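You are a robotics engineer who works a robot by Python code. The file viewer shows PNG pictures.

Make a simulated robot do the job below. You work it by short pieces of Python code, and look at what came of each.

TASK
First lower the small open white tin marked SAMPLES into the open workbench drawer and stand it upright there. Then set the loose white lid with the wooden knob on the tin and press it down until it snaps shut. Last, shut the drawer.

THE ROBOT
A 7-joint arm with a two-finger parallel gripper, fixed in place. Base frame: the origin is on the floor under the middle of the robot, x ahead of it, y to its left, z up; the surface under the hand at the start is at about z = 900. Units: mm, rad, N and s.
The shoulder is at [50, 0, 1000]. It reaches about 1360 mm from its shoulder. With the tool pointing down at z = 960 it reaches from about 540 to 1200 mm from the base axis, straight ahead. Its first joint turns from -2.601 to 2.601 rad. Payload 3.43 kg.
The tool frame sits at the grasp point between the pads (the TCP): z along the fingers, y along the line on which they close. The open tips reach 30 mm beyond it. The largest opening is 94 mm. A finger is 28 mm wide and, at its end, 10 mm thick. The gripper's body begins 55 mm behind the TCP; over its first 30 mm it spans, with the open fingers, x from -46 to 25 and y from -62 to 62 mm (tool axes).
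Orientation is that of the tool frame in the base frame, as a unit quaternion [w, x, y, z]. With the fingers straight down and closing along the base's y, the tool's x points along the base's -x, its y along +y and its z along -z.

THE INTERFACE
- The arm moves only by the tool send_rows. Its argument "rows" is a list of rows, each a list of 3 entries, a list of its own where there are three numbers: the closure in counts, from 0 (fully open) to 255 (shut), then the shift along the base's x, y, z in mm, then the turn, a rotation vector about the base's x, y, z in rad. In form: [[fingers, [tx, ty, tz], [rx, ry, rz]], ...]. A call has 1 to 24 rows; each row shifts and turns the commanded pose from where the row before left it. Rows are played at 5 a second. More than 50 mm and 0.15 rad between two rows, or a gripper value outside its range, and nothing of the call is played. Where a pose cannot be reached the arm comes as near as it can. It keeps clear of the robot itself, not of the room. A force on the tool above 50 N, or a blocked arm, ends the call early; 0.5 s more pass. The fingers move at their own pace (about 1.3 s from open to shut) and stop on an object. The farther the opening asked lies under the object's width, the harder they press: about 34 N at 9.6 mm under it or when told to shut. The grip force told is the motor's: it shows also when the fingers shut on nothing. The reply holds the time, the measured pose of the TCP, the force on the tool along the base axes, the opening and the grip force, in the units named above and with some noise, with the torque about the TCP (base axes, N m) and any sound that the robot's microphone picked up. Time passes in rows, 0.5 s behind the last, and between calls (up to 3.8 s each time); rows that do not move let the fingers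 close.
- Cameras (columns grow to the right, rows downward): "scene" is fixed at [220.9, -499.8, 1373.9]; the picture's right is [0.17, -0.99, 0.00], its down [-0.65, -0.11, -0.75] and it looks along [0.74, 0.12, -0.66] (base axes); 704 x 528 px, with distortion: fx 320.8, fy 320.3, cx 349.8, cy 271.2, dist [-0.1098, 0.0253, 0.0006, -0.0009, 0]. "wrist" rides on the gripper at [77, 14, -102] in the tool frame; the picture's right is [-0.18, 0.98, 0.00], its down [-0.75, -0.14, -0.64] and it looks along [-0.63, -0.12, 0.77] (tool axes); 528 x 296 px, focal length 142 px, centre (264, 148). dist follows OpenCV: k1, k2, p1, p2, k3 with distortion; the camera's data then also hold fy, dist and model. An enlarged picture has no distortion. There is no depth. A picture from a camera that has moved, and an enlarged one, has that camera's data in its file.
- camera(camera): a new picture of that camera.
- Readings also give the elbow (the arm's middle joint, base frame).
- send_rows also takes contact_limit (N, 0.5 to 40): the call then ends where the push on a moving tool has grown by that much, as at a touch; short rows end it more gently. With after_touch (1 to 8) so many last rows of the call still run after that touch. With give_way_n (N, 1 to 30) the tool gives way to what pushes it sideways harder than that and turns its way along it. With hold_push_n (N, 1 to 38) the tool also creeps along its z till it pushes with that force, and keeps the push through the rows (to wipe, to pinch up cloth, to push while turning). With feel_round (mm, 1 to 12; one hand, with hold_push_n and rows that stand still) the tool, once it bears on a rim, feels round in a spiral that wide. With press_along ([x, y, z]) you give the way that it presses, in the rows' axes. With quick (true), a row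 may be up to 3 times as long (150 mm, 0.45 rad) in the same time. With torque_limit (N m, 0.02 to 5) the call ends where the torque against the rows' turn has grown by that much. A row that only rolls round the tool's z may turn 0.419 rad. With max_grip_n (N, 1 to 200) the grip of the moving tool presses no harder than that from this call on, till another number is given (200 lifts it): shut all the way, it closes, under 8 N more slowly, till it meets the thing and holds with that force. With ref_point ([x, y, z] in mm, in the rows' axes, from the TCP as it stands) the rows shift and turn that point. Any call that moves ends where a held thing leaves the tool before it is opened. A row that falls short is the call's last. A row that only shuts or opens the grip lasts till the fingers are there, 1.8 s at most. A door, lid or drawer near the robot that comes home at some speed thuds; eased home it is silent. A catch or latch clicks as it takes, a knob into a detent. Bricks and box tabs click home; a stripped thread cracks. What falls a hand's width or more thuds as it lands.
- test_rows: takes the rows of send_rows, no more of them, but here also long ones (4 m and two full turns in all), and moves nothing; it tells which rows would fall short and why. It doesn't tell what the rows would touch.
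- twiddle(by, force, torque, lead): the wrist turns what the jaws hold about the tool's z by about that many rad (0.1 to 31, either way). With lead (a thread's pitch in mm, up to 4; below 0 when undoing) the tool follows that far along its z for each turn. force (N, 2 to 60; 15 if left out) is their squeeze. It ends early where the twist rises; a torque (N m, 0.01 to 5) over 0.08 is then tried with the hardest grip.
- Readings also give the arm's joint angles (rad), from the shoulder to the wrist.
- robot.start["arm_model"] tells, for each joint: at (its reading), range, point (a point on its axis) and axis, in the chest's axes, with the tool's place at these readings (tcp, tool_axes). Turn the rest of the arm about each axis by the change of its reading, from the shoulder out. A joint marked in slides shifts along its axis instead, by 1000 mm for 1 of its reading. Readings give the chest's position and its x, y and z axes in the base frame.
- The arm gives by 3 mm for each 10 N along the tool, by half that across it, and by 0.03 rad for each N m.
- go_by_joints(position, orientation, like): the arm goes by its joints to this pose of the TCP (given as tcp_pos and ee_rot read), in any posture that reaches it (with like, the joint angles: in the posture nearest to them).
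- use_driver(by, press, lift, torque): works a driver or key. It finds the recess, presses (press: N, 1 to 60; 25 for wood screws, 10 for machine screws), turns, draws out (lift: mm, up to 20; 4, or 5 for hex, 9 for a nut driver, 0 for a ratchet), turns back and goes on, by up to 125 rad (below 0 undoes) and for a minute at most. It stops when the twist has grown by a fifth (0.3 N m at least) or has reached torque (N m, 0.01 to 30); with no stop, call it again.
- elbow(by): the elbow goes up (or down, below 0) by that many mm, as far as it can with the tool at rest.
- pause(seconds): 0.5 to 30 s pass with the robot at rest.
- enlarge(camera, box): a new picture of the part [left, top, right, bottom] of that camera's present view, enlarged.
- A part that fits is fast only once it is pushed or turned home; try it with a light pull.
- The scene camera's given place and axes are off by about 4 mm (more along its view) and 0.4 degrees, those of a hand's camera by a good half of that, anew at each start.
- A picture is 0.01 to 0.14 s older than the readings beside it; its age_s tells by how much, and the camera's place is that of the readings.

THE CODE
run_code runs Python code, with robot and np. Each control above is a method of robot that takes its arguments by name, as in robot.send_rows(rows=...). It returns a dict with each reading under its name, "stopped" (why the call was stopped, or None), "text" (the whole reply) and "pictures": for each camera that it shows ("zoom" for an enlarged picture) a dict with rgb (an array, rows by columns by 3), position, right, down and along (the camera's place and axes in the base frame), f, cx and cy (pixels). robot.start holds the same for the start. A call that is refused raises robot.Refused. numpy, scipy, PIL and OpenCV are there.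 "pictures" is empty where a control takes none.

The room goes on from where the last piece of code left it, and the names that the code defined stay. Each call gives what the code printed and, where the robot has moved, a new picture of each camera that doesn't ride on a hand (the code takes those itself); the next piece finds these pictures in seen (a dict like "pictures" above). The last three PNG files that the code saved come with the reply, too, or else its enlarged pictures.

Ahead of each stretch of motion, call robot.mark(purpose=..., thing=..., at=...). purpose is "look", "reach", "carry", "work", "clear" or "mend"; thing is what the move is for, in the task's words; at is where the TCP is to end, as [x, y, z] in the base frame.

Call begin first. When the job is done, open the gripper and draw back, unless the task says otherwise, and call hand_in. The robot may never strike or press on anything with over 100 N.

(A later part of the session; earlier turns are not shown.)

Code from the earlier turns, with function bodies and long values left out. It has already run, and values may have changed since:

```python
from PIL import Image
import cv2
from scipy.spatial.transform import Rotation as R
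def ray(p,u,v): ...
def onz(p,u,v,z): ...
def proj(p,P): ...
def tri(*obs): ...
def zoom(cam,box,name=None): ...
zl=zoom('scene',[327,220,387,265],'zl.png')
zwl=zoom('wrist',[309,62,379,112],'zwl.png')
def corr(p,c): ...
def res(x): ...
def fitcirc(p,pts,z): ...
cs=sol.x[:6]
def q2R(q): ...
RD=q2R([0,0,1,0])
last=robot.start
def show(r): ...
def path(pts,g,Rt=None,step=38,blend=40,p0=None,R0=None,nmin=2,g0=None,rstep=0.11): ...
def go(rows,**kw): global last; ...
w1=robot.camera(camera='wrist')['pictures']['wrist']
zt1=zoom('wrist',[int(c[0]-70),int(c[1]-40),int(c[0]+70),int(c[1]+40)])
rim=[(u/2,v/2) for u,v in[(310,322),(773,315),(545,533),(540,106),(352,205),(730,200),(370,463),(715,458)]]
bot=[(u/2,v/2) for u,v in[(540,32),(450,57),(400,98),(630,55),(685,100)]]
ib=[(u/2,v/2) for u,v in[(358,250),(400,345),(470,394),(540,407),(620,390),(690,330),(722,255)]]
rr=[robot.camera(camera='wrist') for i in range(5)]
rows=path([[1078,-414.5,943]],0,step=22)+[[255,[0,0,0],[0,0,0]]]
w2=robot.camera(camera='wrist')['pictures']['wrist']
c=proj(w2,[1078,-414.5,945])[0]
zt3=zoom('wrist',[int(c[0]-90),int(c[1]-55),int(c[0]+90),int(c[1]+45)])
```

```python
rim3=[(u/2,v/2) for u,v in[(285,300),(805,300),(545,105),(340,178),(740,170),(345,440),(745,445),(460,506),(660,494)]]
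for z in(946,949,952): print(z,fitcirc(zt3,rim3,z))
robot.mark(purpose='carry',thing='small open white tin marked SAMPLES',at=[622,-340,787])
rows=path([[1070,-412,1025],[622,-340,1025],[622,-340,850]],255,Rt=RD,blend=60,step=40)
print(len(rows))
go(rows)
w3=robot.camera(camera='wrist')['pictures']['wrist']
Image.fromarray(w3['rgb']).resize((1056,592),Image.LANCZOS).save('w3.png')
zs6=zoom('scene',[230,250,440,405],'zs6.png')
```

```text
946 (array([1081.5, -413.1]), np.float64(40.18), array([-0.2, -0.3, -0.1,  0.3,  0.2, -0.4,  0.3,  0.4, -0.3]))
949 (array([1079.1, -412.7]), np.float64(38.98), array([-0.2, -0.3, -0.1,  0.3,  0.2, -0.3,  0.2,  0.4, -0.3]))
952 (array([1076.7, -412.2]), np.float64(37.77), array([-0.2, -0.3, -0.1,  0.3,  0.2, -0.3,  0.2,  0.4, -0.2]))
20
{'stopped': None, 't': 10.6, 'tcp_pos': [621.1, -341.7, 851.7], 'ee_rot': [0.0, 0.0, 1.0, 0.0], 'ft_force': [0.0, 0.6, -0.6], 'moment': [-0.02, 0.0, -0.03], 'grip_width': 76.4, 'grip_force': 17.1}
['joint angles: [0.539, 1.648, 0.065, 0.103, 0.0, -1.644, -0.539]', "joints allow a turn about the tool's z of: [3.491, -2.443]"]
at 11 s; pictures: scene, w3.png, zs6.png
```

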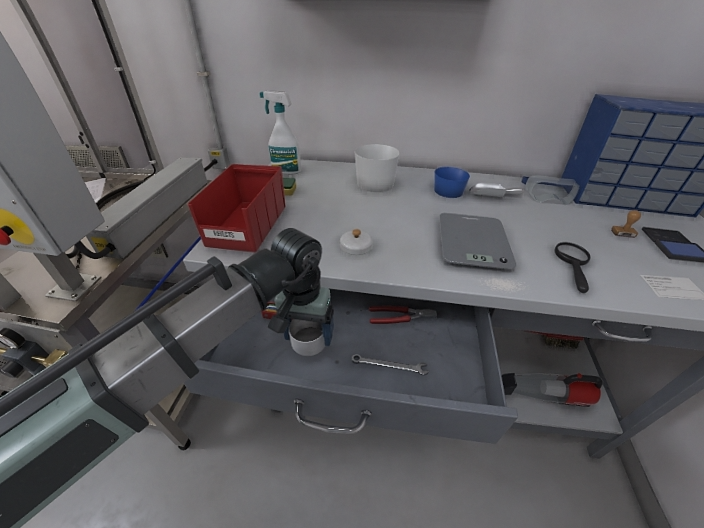

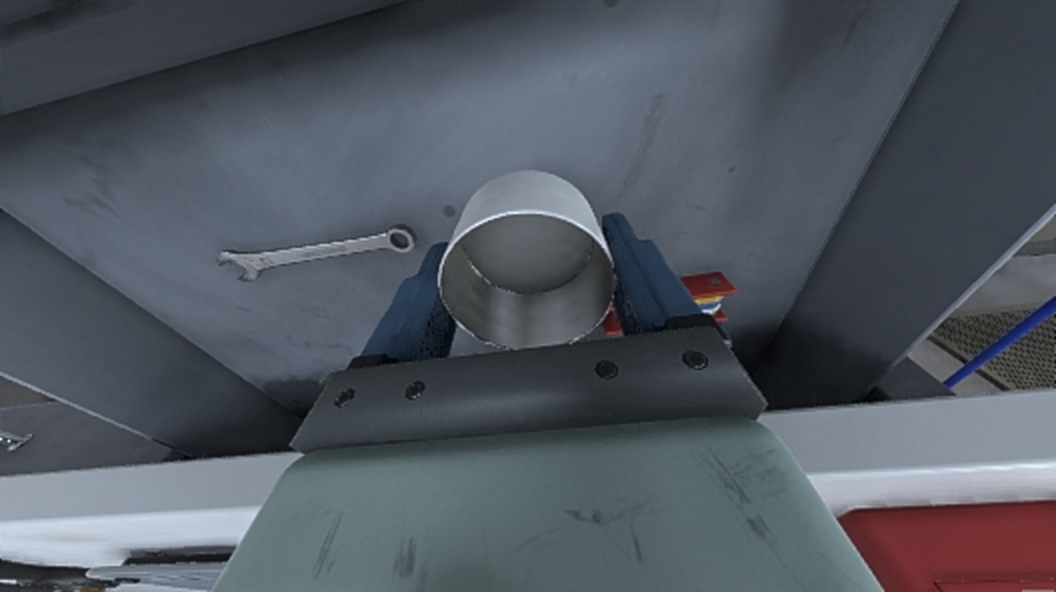

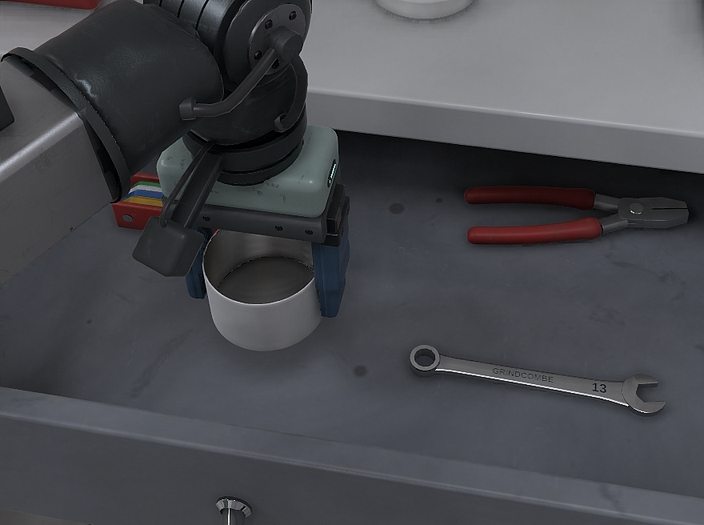

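```python
Z=corr(zs6,cs)
print('spot',tri((Z,360,371),(w3,449/2,211/2)))
print('spot2',tri((Z,89,322),(w3,731/2,169/2)))
print('ring',tri((Z,425,357),(w3,399/2,239/2)))
for z in (740,745,750): print(z,[onz(w3,u/2,v/2,z).round(0).tolist() for u,v in[(0,116),(405,0),(0,209),(260,392),(960,0),(780,330)]])
zt5=zoom('wrist',[171,80,351,181]);Image.fromarray(zt5['rgb']).resize((1056,592),Image.LANCZOS).save('zt5.png')
```

```text
spot (array([ 620. , -402.5,  747.9]), [1.2, 1.2])
spot2 (array([ 630.9, -198.5,  741.3]), [0.7, 0.7])
ring (array([ 631.4, -445.5,  757.4]), [0.5, 0.5])
740 [[511.0, -665.0, 740.0], [511.0, -387.0, 740.0], [558.0, -749.0, 740.0], [822.0, -754.0, 740.0], [564.0, -102.0, 740.0], [820.0, -99.0, 740.0]]
745 [[512.0, -657.0, 745.0], [511.0, -386.0, 745.0], [557.0, -739.0, 745.0], [815.0, -744.0, 745.0], [564.0, -107.0, 745.0], [814.0, -105.0, 745.0]]
750 [[512.0, -649.0, 750.0], [512.0, -384.0, 750.0], [557.0, -729.0, 750.0], [809.0, -734.0, 750.0], [564.0, -112.0, 750.0], [808.0, -110.0, 750.0]]
at 11 s; pictures: zt5.png
```

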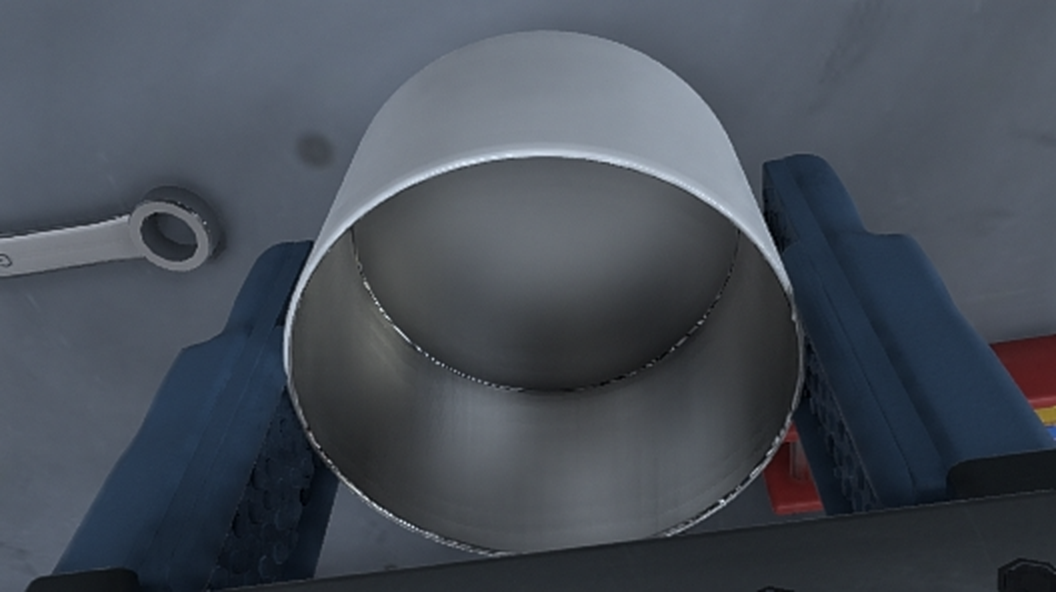

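```python
robot.mark(purpose='carry',thing='small open white tin marked SAMPLES',at=[621,-341,790])
rows=[[255,[0,0,-5],[0,0,0]]]*10+[[255,[0,0,-3],[0,0,0]]]*2+[[255,[0,0,-1.5],[0,0,0]]]*12
go(rows,contact_limit=3)
zt6=zoom('wrist',[171,80,351,181]);Image.fromarray(zt6['rgb']).resize((1056,592),Image.LANCZOS).save('zt6.png')
zs7=zoom('scene',[260,305,370,387],'zs7.png')
```

```text
{'stopped': "stopped in row 16: the force on the tool changed by as much as was asked; the commanded pose now lies on the row's line, as far along as the tool got", 't': 14.3, 'tcp_pos': [623.1, -341.7, 790.7], 'ee_rot': [0.0, 0.0, 1.0, 0.0], 'ft_force': [0.8, 0.5, 0.0], 'moment': [0.02, 0.01, 0.02], 'grip_width': 76.4, 'grip_force': 17.0}
['joint angles: [0.538, 1.557, 0.065, 0.103, 0.0, -1.555, -0.538]', "joints allow a turn about the tool's z of: [3.491, -2.443]", "stopped in row 16: the force on the tool changed by as much as was asked; the commanded pose now lies on the row's line, as far along as the tool got"]
at 14 s; pictures: scene, zt6.png, zs7.png
```

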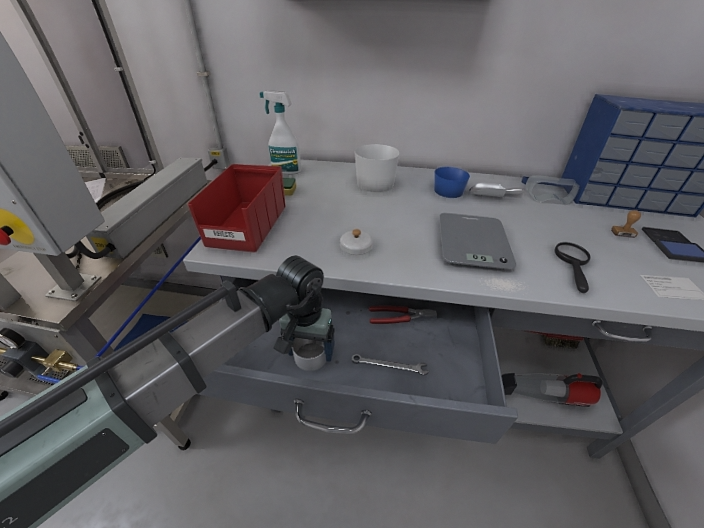

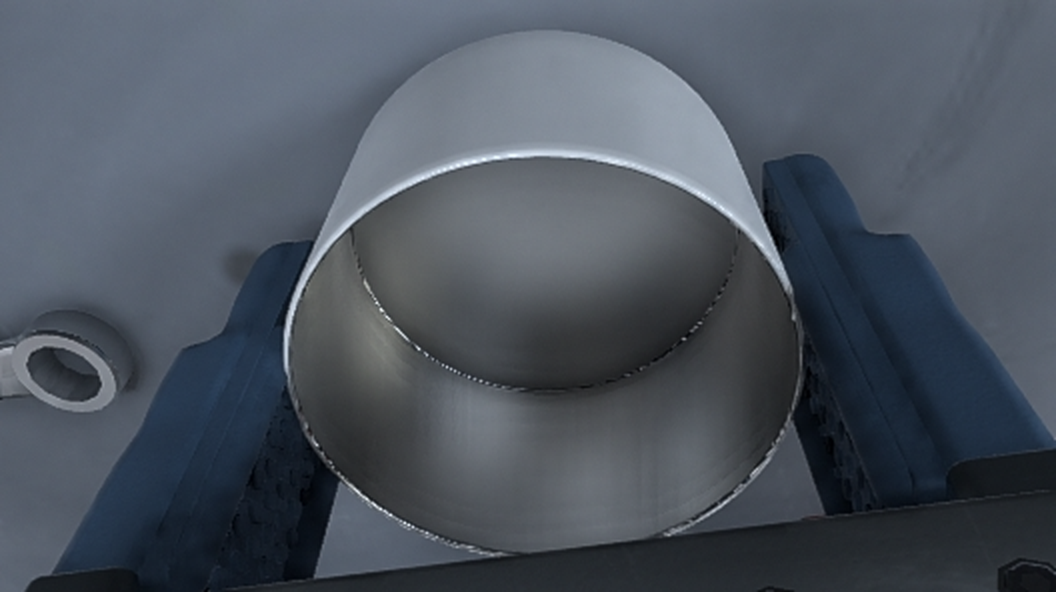

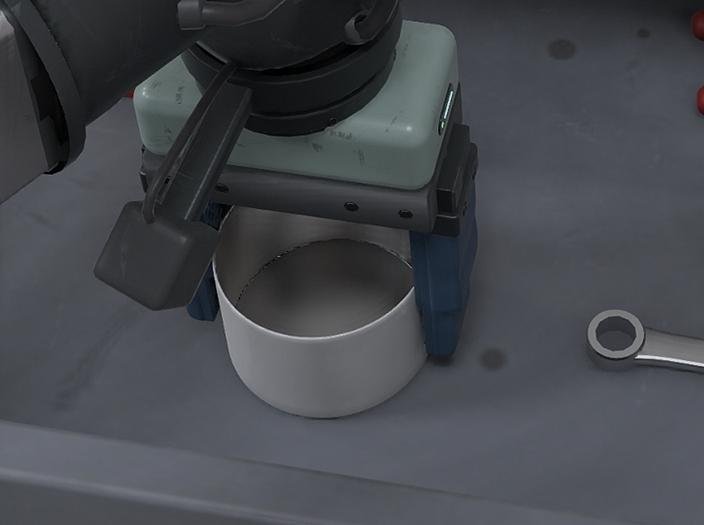

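```python
place_tin=dict(last)
robot.mark(purpose='clear',thing='small open white tin marked SAMPLES',at=[623,-342,900])
go([[0,[0,0,0],[0,0,0]]])
zt7=zoom('wrist',[171,80,351,181]);rel_tin=dict(last)
assert last['grip_width']>90
robot.mark(purpose='reach',thing='white lid with the wooden knob',at=[863,-407,956])
rows=path([[623,-342,1030],[863,-407,1030],[863,-407,995]],0,Rt=RD,blend=70,step=40)
z=last['tcp_pos'][2]
for r in rows:
    if z>880: r[0]=120
    z+=r[1][2]
print(len(rows))
go(rows)
w4=robot.camera(camera='wrist')['pictures']['wrist']
c=proj(w4,[863,-407,920])[0];print(c)
zl1=zoom('wrist',[int(c[0]-70),int(c[1]-40),int(c[0]+70),int(c[1]+40)])
Image.fromarray(zl1['rgb']).resize((1056,592),Image.LANCZOS).save('zl1.png')
zs8=zoom('scene',[280,330,340,375],'zs8.png')
zs9=zoom('scene',[312,195,402,262],'zs9.png')
```

```text
{'stopped': None, 't': 15.1, 'tcp_pos': [623.1, -341.7, 790.7], 'ee_rot': [0.0, 0.0, 1.0, 0.0], 'ft_force': [-0.2, 0.3, 0.2], 'moment': [0.03, -0.01, -0.03], 'grip_width': 94.1, 'grip_force': 0.0}
['mean force: [-0.02, -0.12, 0.02]', 'joint angles: [0.538, 1.557, 0.065, 0.103, 0.0, -1.555, -0.538]', "joints allow a turn about the tool's z of: [3.491, -2.443]"]
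15
{'stopped': None, 't': 18.5, 'tcp_pos': [862.7, -406.7, 996.0], 'ee_rot': [0.004, 0.001, 1.0, 0.001], 'ft_force': [0.2, -0.2, 0.5], 'moment': [-0.02, 0.01, 0.0], 'grip_width': 49.8, 'grip_force': 0.1}
['joint angles: [0.464, 1.784, 0.197, 0.23, 0.005, -1.777, -0.463]', "joints allow a turn about the tool's z of: [3.316, -2.443]"]
[262.96793776 106.08567035]
at 18 s; pictures: scene, zl1.png, zs8.png, zs9.png
```

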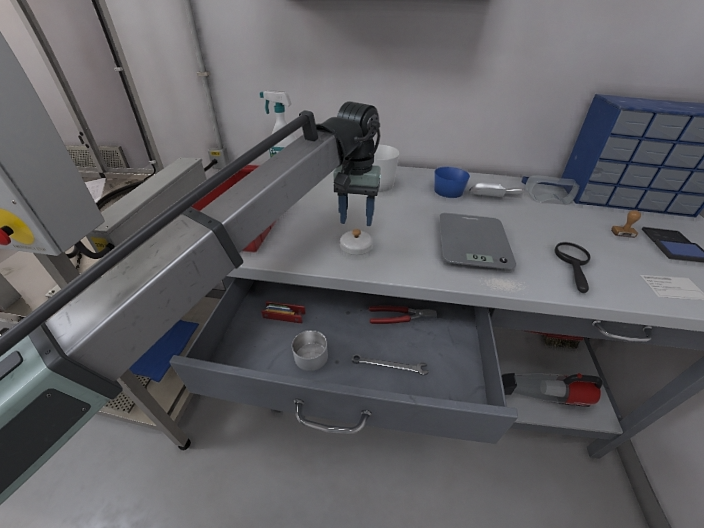

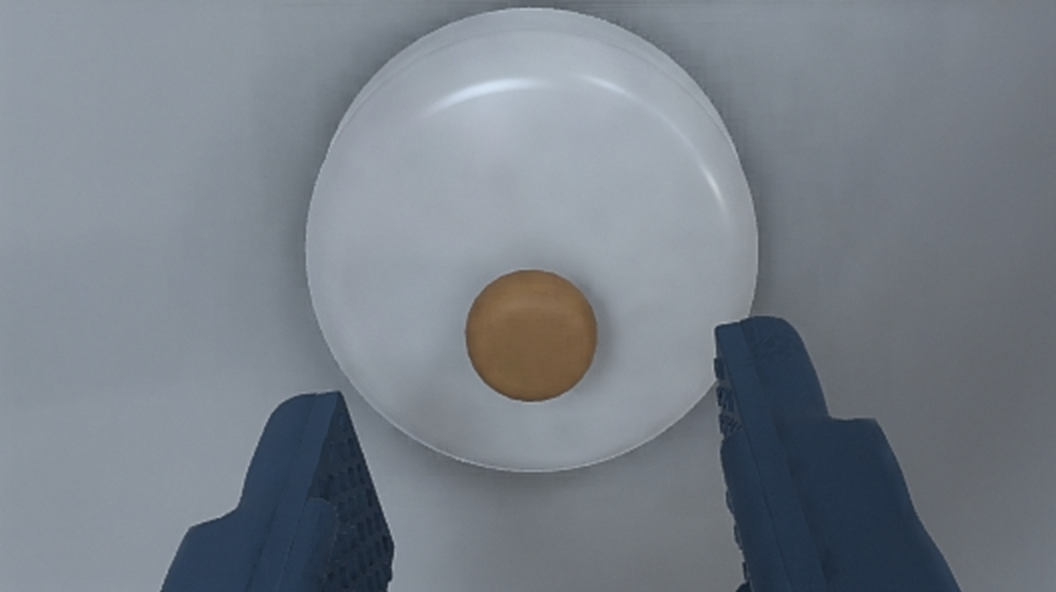

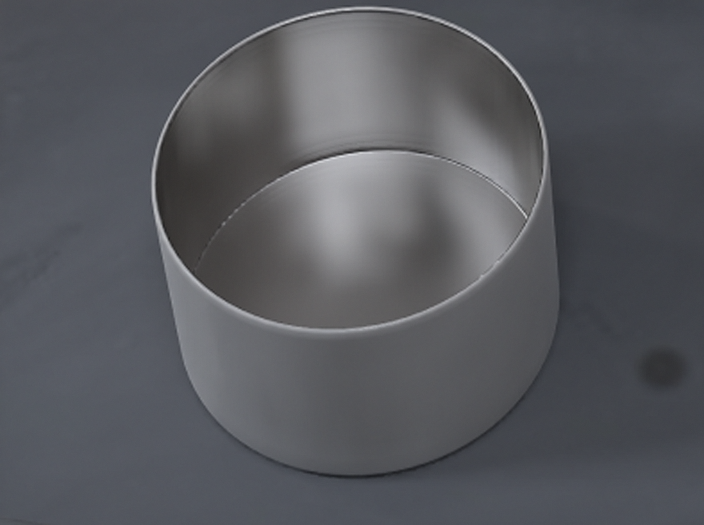

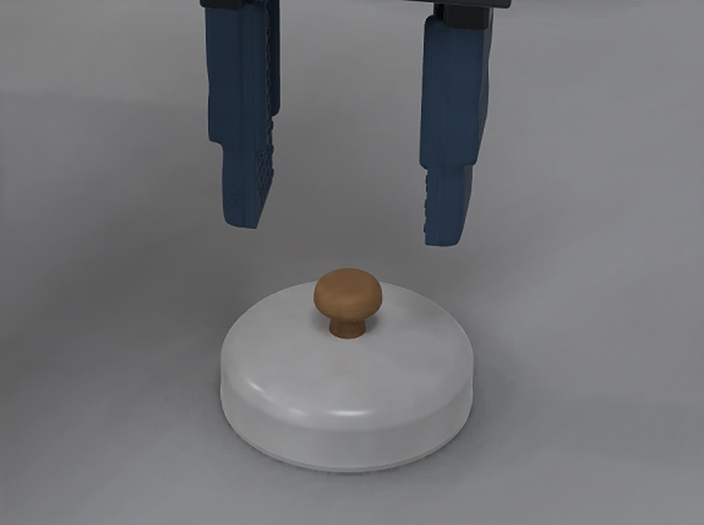

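```python
print('knob',tri((corr(zl,cs),346,146),(zl1,531.5/2,335.5/2)),tri((zwl,282,177),(zl1,531.5/2,335.5/2)))
lb=[(u/2,v/2) for u,v in[(530,7),(440,28),(370,80),(335,130),(620,26),(690,76),(730,135)]]
for z in(900,902): print('bottom',z,fitcirc(zl1,lb,z))
lt=[(u/2,v/2) for u,v in[(306,245),(330,350),(400,428),(532,472),(660,431),(745,320),(758,245)]]
for z in(914,917,920): print('top',z,fitcirc(zl1,lt,z))
Z=corr(zl,cs)
cb=fitcirc(Z,[(155,295),(180,352),(250,396),(345,411),(440,396),(510,350),(533,295)],900.5);print(cb)
cx,cy=cb[0]
for z in range(918,946,2): print(z,proj(Z,[cx,cy,z]).round(1),proj(Z,[cx-5.6,cy-.8,z]).round(1))
Z=corr(zs8,cs)
for z in(796,798,800): print('tin',z,fitcirc(Z,[(152,185),(365,7),(549,155),(330,335),(200,75),(500,55),(200,285),(500,262)],z))
rim7=[(u/2,v/2) for u,v in[(285,345),(805,345),(545,149),(340,222),(740,214),(345,484),(745,489),(460,550),(660,538)]]
for z in(796,798,800): print('tin wrist',z,fitcirc(zt7,rim7,z))
Image.fromarray(zt7['rgb']).resize((1056,592),Image.LANCZOS).save('zt7.png')
```

```text
knob (array([ 862.1, -407.4,  937. ]), [0.0, 0.0]) (array([ 862.8, -407.3,  937.8]), [1.0, 1.0])
bottom 900 (array([ 862.7, -407.5]), np.float64(41.27), array([ 0.1, -0.1, -0.1,  0.1,  0.1, -0. , -0. ]))
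bottom 902 (array([ 861.9, -407.3]), np.float64(40.85), array([ 0.1, -0.1, -0.1,  0.1,  0.1, -0. , -0. ]))
top 914 (array([ 862.7, -407.6]), np.float64(40.59), array([-0. ,  0.1, -0.2,  0.3, -0.2, -0.2,  0.2]))
top 917 (array([ 861.5, -407.3]), np.float64(39.92), array([-0. ,  0.1, -0.2,  0.3, -0.2, -0.2,  0.2]))
top 920 (array([ 860.2, -407.1]), np.float64(39.26), array([-0. ,  0.1, -0.2,  0.3, -0.2, -0.2,  0.2]))
(array([ 859.6, -407.6]), np.float64(40.42), array([-0. , -0.2,  0.2,  0.1,  0.1, -0.4,  0.3]))
918 [[344.6 227.5]] [[344.3 243.1]]
920 [[344.7 219.8]] [[344.5 235.4]]
922 [[344.8 212. ]] [[344.6 227.6]]
924 [[345.  204.2]] [[344.7 219.7]]
926 [[345.1 196.3]] [[344.8 211.9]]
928 [[345.2 188.4]] [[345. 204.]]
930 [[345.3 180.6]] [[345.1 196.1]]
932 [[345.5 172.6]] [[345.2 188.1]]
934 [[345.6 164.7]] [[345.3 180.2]]
936 [[345.7 156.7]] [[345.5 172.2]]
938 [[345.8 148.7]] [[345.6 164.2]]
940 [[346.  140.7]] [[345.7 156.1]]
942 [[346.1 132.6]] [[345.9 148.1]]
944 [[346.2 124.5]] [[346. 140.]]
tin 796 (array([ 623. , -341.6]), np.float64(37.83), array([ 0.1,  0. ,  0.4,  0.3,  0.2, -0.3, -0.4, -0.2]))
tin 798 (array([ 621.6, -342.1]), np.float64(37.7), array([ 0.1,  0. ,  0.4,  0.3,  0.2, -0.3, -0.4, -0.2]))
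tin 800 (array([ 620.2, -342.7]), np.float64(37.57), array([ 0.1,  0. ,  0.4,  0.3,  0.2, -0.3, -0.4, -0.2]))
tin wrist 796 (array([ 625.1, -341.8]), np.float64(39.0), array([-0.2, -0.3, -0.1,  0.4,  0.2, -0.4,  0.3,  0.4, -0.2]))
tin wrist 798 (array([ 623.5, -341.5]), np.float64(38.19), array([-0.2, -0.3, -0.1,  0.3,  0.2, -0.4,  0.2,  0.4, -0.2]))
tin wrist 800 (array([ 621.8, -341.2]), np.float64(37.39), array([-0.2, -0.3, -0.1,  0.3,  0.2, -0.4,  0.2,  0.4, -0.2]))
at 18 s; pictures: zt7.png
```

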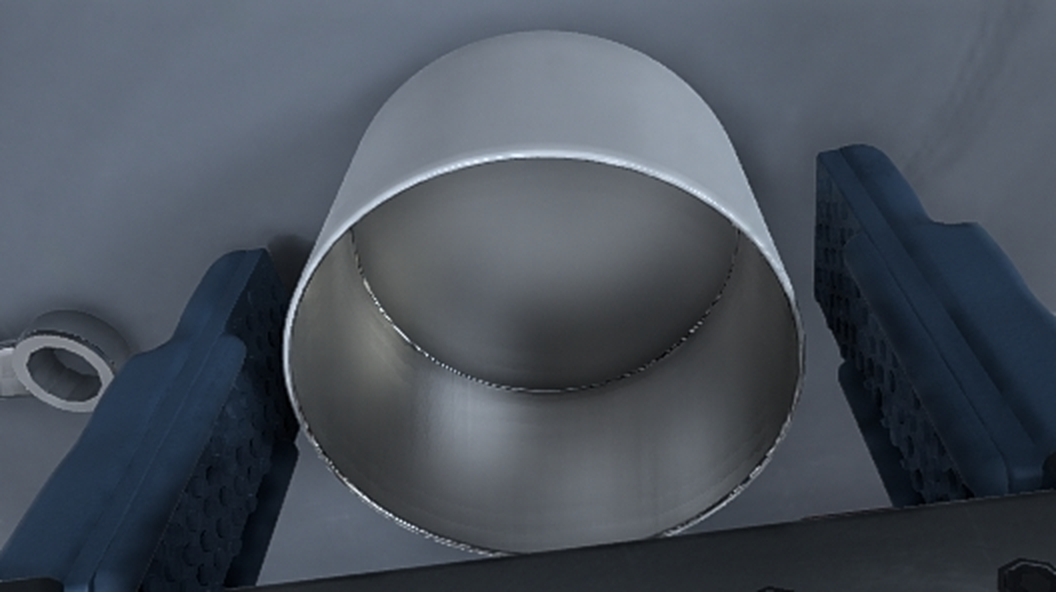

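```python
robot.mark(purpose='reach',thing='white lid with the wooden knob',at=[862,-407.3,957])
rows=path([[862,-407.3,957]],120,step=16,Rt=R.from_rotvec([0,-0.004,0])*RD)+[[255,[0,0,0],[0,0,0]]]
print(rows)
go(rows,max_grip_n=30)
grasp_lid=dict(last)
zl2=zoom('wrist',[171,65,351,166]);Image.fromarray(zl2['rgb']).resize((1056,592),Image.LANCZOS).save('zl2.png')
zs10=zoom('scene',[322,208,392,261],'zs10.png')
```

```text
[[120, [-0.087, -0.075, -4.875], [-0.00025, 0.0005, 0.00025]], [120, [-0.263, -0.225, -14.625], [-0.00075, 0.0015, 0.00075]], [120, [-0.263, -0.225, -14.625], [-0.00075, 0.0015, 0.00075]], [120, [-0.087, -0.075, -4.875], [-0.00025, 0.0005, 0.00025]], [255, [0, 0, 0], [0, 0, 0]]]
{'stopped': None, 't': 20.9, 'tcp_pos': [862.5, -406.9, 957.7], 'ee_rot': [-0.001, 0.0, 1.0, 0.0], 'ft_force': [0.4, -0.3, -0.7], 'moment': [0.0, -0.04, 0.02], 'grip_width': 19.5, 'grip_force': 29.1}
['joint angles: [0.464, 1.742, 0.195, 0.227, 0.0, -1.744, -0.464]', "joints allow a turn about the tool's z of: [3.316, -2.443]"]
at 21 s; pictures: scene, zl2.png, zs10.png
```

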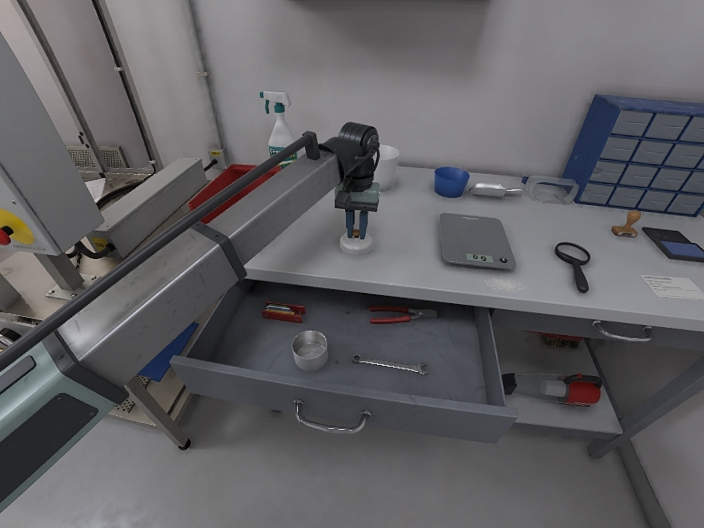

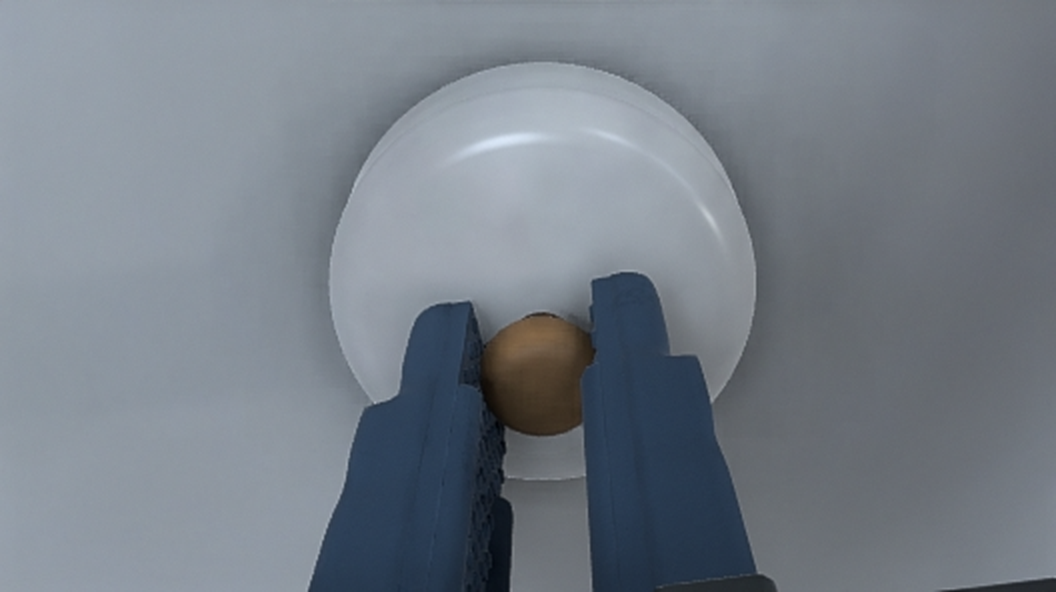

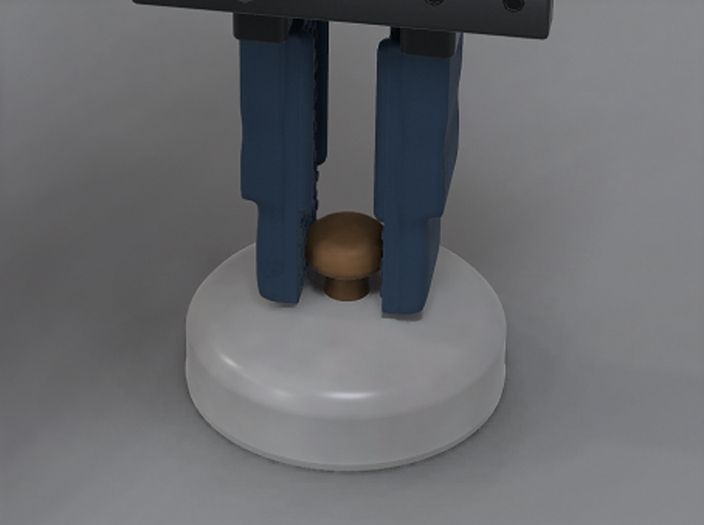

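```python
lb2=[(u/2,v/2) for u,v in[(545,61),(460,80),(395,122),(358,175),(630,79),(695,123),(731,175)]]
print('bottom',fitcirc(zl2,lb2,901))
robot.mark(purpose='carry',thing='white lid with the wooden knob',at=[623,-341.5,856])
rows=path([[858,-405.5,1005],[623,-341.3,1005],[623,-341.3,868]],255,blend=50,step=36)
print(len(rows))
go(rows)
zl3=zoom('wrist',[171,65,351,166]);Image.fromarray(zl3['rgb']).resize((1056,592),Image.LANCZOS).save('zl3.png')
zl4=zoom('wrist',[191,50,331,130]);Image.fromarray(zl4['rgb']).resize((1056,592),Image.LANCZOS).save('zl4.png')
zs11=zoom('scene',[268,312,352,375],'zs11.png')
```

```text
bottom (array([ 861.5, -407.9]), np.float64(41.29), array([ 0.1, -0.2,  0.1,  0. ,  0. ,  0. , -0. ]))
14
{'stopped': None, 't': 24.0, 'tcp_pos': [622.8, -341.5, 864.3], 'ee_rot': [-0.001, 0.0, 1.0, 0.0], 'ft_force': [1.2, -0.7, 0.9], 'moment': [0.01, 0.0, -0.02], 'grip_width': 19.1, 'grip_force': 29.0}
['joint angles: [0.538, 1.669, 0.072, 0.099, 0.0, -1.672, -0.536]', "joints allow a turn about the tool's z of: [3.491, -2.443]"]
at 24 s; pictures: scene, zl3.png, zl4.png, zs11.png
```

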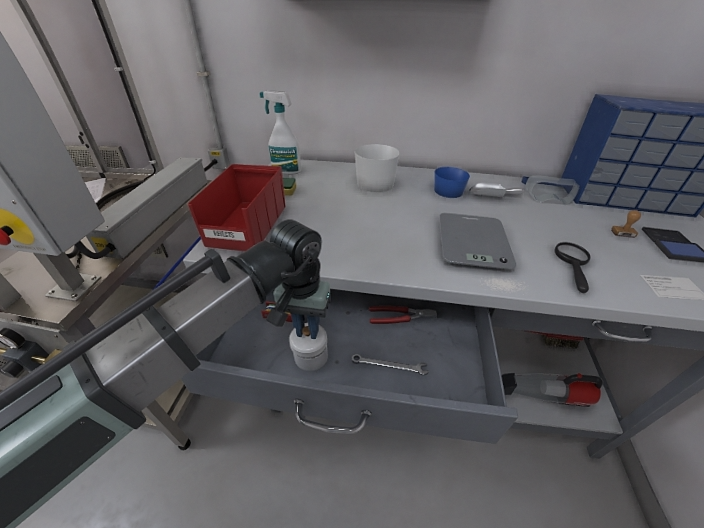

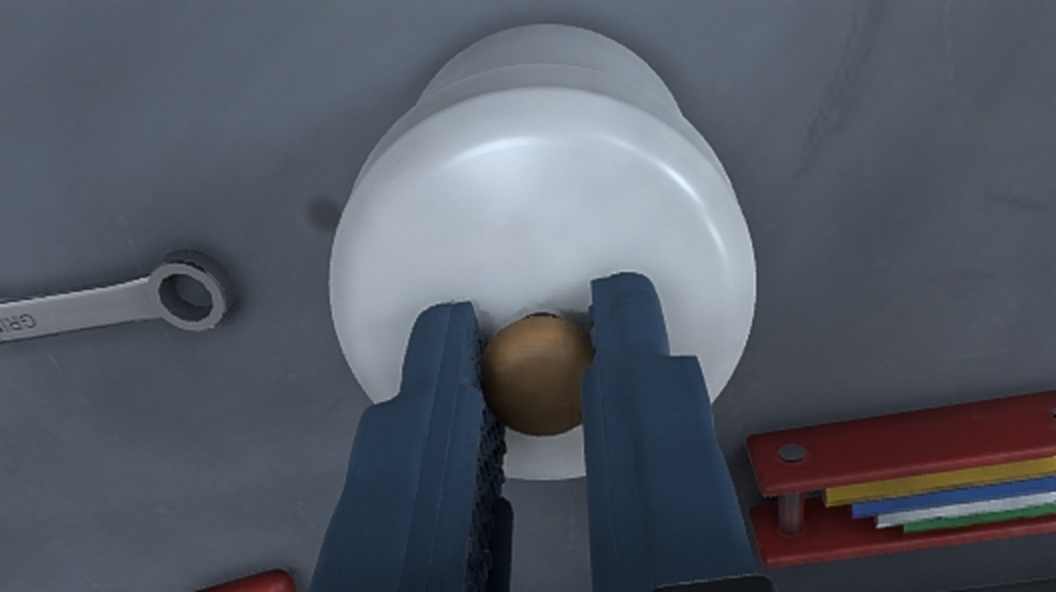

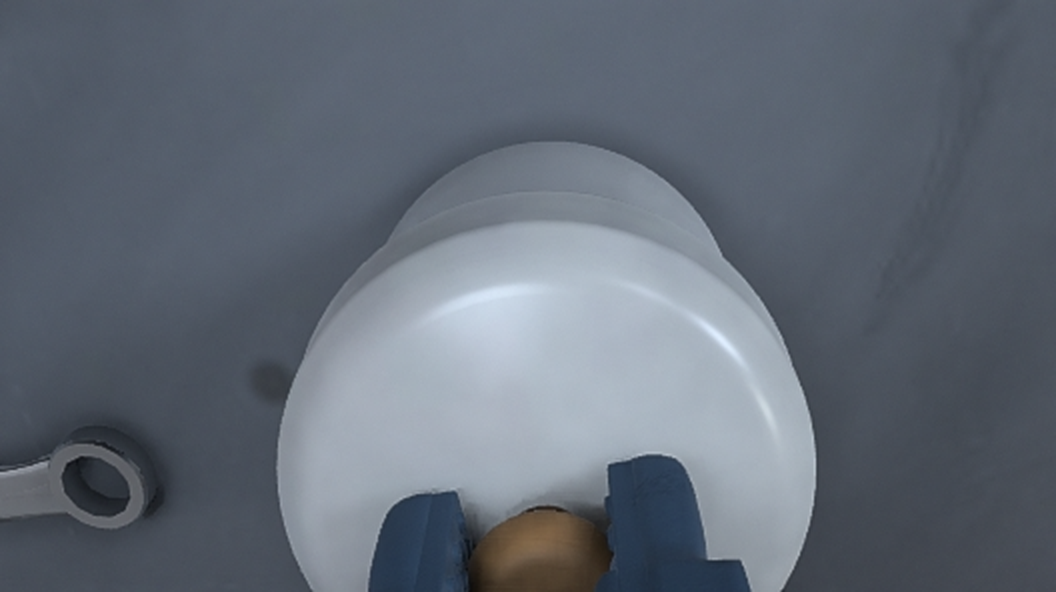

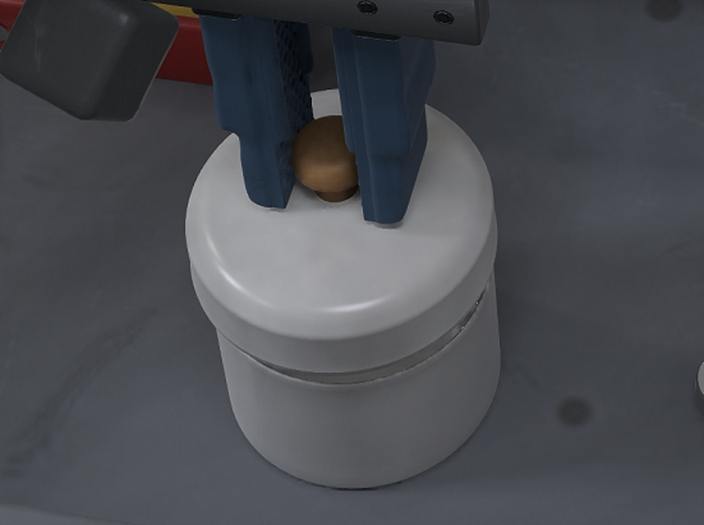

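```python
tb=[(u/2,v/2) for u,v in[(553,141),(500,149),(450,172),(410,208),(610,150),(660,178),(700,218)]]
for z in (748,750): print('tin base wrist',z,fitcirc(zl4,tb,z))
print('lid wrist',fitcirc(zl3,lb2,864.3-56.7))
tb7=[(u/2,v/2) for u,v in[(548,30),(480,42),(420,75),(380,115),(620,43),(680,83),(715,128)]]
for z in (748,750): print('tin base at release',z,fitcirc(zt7,tb7,z))
Z=corr(zs11,cs)
def circ(c,r,z): 
    a=np.linspace(0,2*np.pi,90);return np.c_[c[0]+r*np.cos(a),c[1]+r*np.sin(a),np.full(90,z)]
def overlay(p,cl,name,k=2):
    im=cv2.resize(p['rgb'],None,fx=k,fy=k,interpolation=cv2.INTER_CUBIC).copy()
    for P,col in cl:
        for u,v in proj(p,P): cv2.circle(im,(int(round(u*k)),int(round(v*k))),1,col,-1)
    Image.fromarray(im).save(name)
print('lid scene',fitcirc(Z,[(191,275),(215,327),(270,364),(330,373),(400,360),(460,321),(495,262)],807))
print('tin scene',fitcirc(Z,[(232,405),(265,457),(345,488),(420,474),(475,432),(500,370)],748.5))
overlay(Z,[(circ([623,-341.6],37.8,796),(255,0,0)),(circ([623,-341.6],40.6,805),(0,255,0))],'o1.png')
overlay(zl4,[(circ([623.3,-341.8],37.6,749),(255,0,0)),(circ([621.8,-342.5],41.3,807.6),(0,255,0))],'o2.png',3)
```

```text
tin base wrist 748 (array([ 623.5, -342.7]), np.float64(38.2), array([ 0. , -0.1, -0. ,  0. ,  0.1, -0.1,  0. ]))
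tin base wrist 750 (array([ 622.8, -342.6]), np.float64(37.85), array([ 0. , -0.1, -0. ,  0. ,  0.1, -0.1,  0. ]))
lid wrist (array([ 622.3, -342.9]), np.float64(42.28), array([ 0.1, -0.2,  0.1,  0. ,  0. ,  0. , -0. ]))
tin base at release 748 (array([ 622.8, -341.5]), np.float64(36.38), array([ 0.1, -0.2, -0.3,  0.2,  0.3, -0.1, -0.1]))
tin base at release 750 (array([ 621.7, -341.3]), np.float64(35.88), array([ 0.1, -0.2, -0.2,  0.2,  0.3, -0.1, -0.1]))
lid scene (array([ 622.2, -340.8]), np.float64(40.87), array([-0.1,  0.1,  0.1, -0.2,  0. ,  0. ,  0. ]))
tin scene (array([ 622.6, -341.7]), np.float64(37.83), array([ 0.1, -0.2, -0. ,  0.1,  0.1, -0.1]))
at 24 s; pictures: o1.png, o2.png
```

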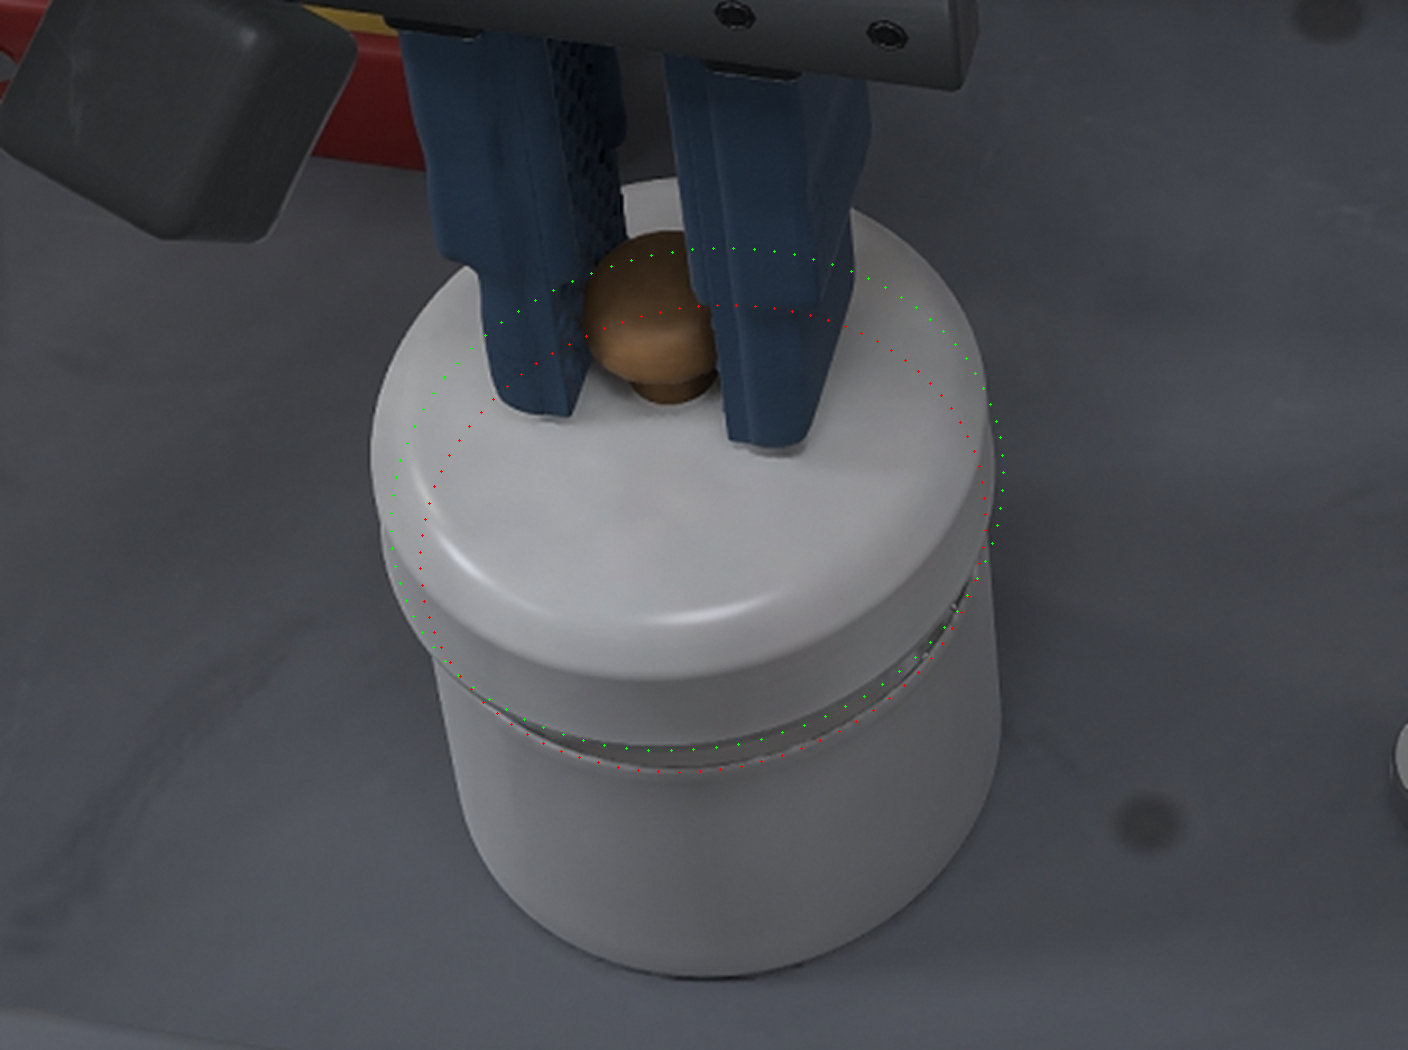

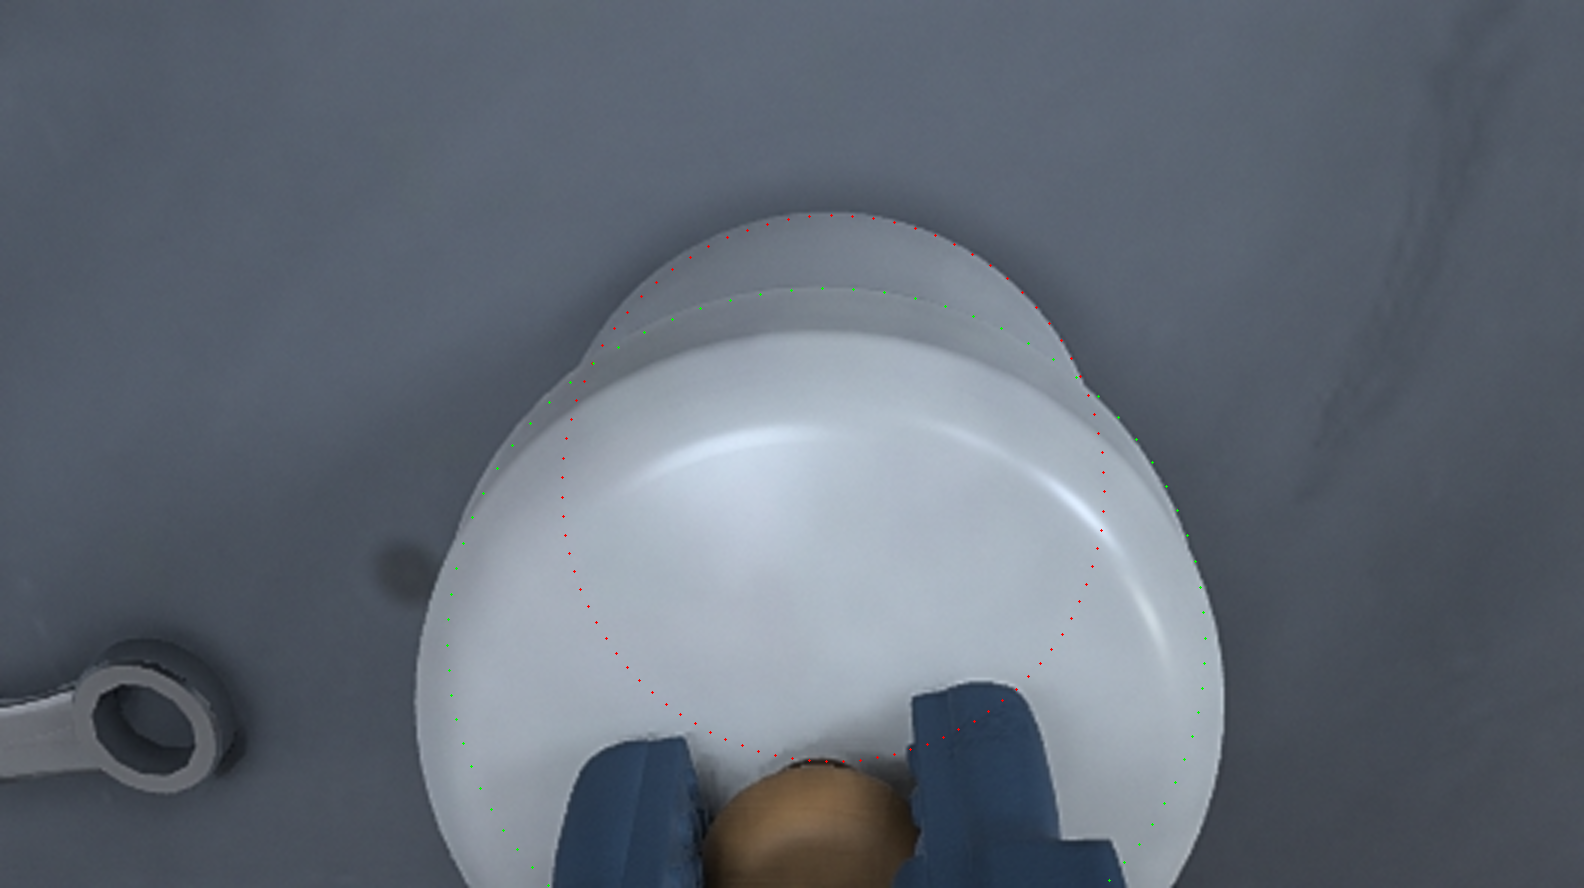

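```python
robot.mark(purpose='carry',thing='white lid with the wooden knob',at=[623.3,-341.8,846])
rows=[[255,[0.3,-0.2,-2.5],[0,0,0]]]*2+[[255,[0,0,-1.5],[0,0,0]]]*16
go(rows,contact_limit=6)
zl5=zoom('wrist',[171,65,351,166]);Image.fromarray(zl5['rgb']).resize((1056,592),Image.LANCZOS).save('zl5.png')
zs12=zoom('scene',[268,312,352,375],'zs12.png')
```

```text
{'stopped': "stopped in row 10: the force on the tool changed by as much as was asked; the commanded pose now lies on the row's line, as far along as the tool got", 't': 26.6, 'tcp_pos': [622.6, -341.7, 853.6], 'ee_rot': [-0.001, 0.0, 1.0, 0.0], 'ft_force': [-0.9, -0.6, 0.3], 'moment': [0.03, -0.01, 0.03], 'grip_width': 19.1, 'grip_force': 28.9}
['joint angles: [0.538, 1.651, 0.07, 0.099, -0.002, -1.653, -0.536]', "joints allow a turn about the tool's z of: [3.491, -2.443]", "stopped in row 10: the force on the tool changed by as much as was asked; the commanded pose now lies on the row's line, as far along as the tool got"]
at 27 s; pictures: scene, zl5.png, zs12.png
```

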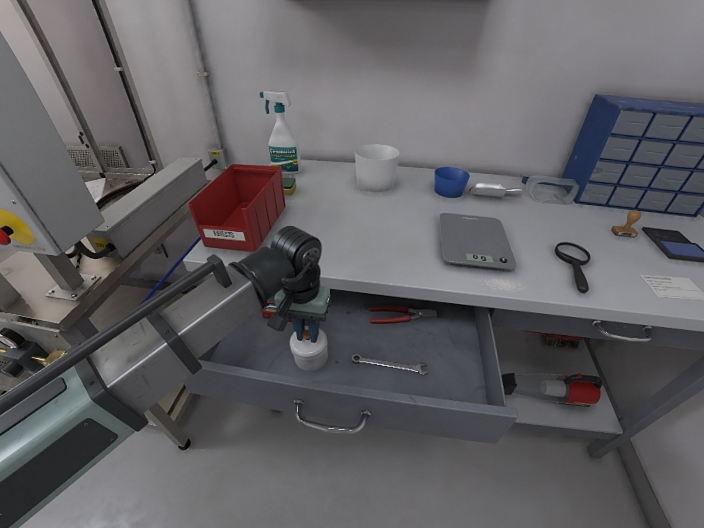

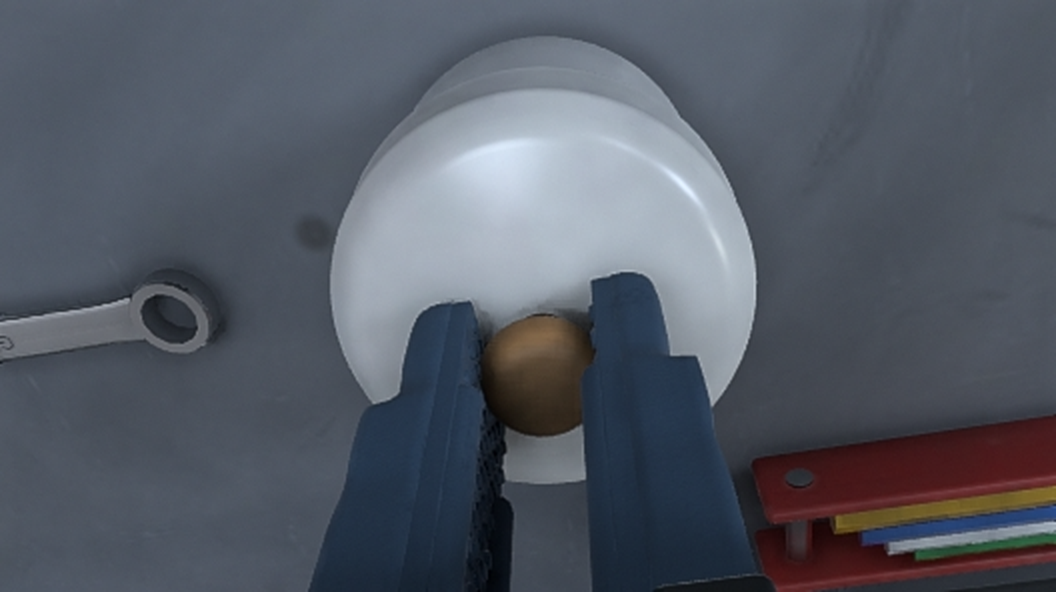

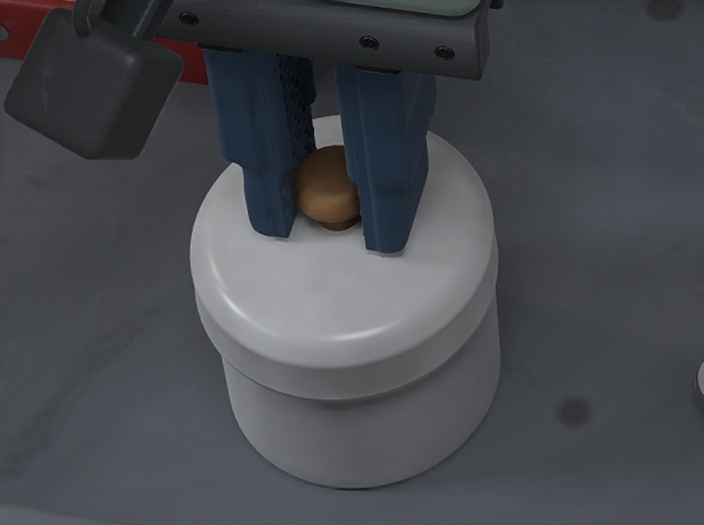

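```python
from scipy.ndimage import gaussian_filter1d
def edge(p,u0,u1,v0,v1):
    g=p['rgb'].astype(float).mean(2)[v0:v1,u0:u1].mean(1)
    d=np.abs(np.gradient(gaussian_filter1d(g,0.8)));i=d.argmax()
    i=min(max(i,1),len(d)-2)
    return round(v0+i+0.5*(d[i-1]-d[i+1])/(d[i-1]-2*d[i]+d[i+1]),2)
for n,p_ in(('grasp',zl2),('hover',zl3),('touch',zl5)):
    print(n,'far',edge(p_,266,278,232,250),'near',edge(p_,266,278,26,38),'knob far',edge(p_,268,274,210,226))
print(zl5['f'])
t=np.array(last['tcp_pos']);K=t+[-1,-1,-20.2]
for a in(0,-0.01,-0.02):
    Rm=R.from_rotvec([0,a,0]);print(a,proj(zl5,K+Rm.apply([[40,0,-20],[-41.3,0,-36.5]])).round(2).tolist())
```

```text
grasp far 239.62 near 30.59 knob far 217.7
hover far 239.49 near 31.22 knob far 217.72
touch far 241.42 near 32.68 knob far 217.95
415.3
0 [[287.02, 238.52], [247.38, 30.71]]
-0.01 [[287.11, 239.44], [247.67, 31.55]]
-0.02 [[287.21, 240.35], [247.96, 32.4]]
at 27 s; pictures: none, as the robot has not moved
```

```python
robot.mark(purpose='work',thing='white lid with the wooden knob',at=[623.6,-341.7,842])
rows=[[255,[1.1,0,0],[0,0,0]]]+[[255,[0,0,-1.2],[0,0,0]]]*23
go(rows,contact_limit=30)
zl6=zoom('wrist',[171,65,351,166]);Image.fromarray(zl6['rgb']).resize((1056,592),Image.LANCZOS).save('zl6.png')
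zs13=zoom('scene',[268,312,352,375],'zs13.png')
```

```text
{'stopped': "stopped in row 23: the force on the tool changed by as much as was asked; the commanded pose now lies on the row's line, as far along as the tool got", 't': 31.7, 'tcp_pos': [625.7, -342.1, 840.3], 'ee_rot': [-0.001, 0.0, 1.0, 0.0], 'ft_force': [0.2, -0.1, 0.6], 'moment': [0.0, 0.01, -0.01], 'grip_width': 19.1, 'grip_force': 28.4}
['joint angles: [0.538, 1.63, 0.07, 0.099, -0.002, -1.634, -0.536]', "joints allow a turn about the tool's z of: [3.491, -2.443]", 'heard: snap', "stopped in row 23: the force on the tool changed by as much as was asked; the commanded pose now lies on the row's line, as far along as the tool got"]
at 32 s; pictures: scene, zl6.png, zs13.png
```

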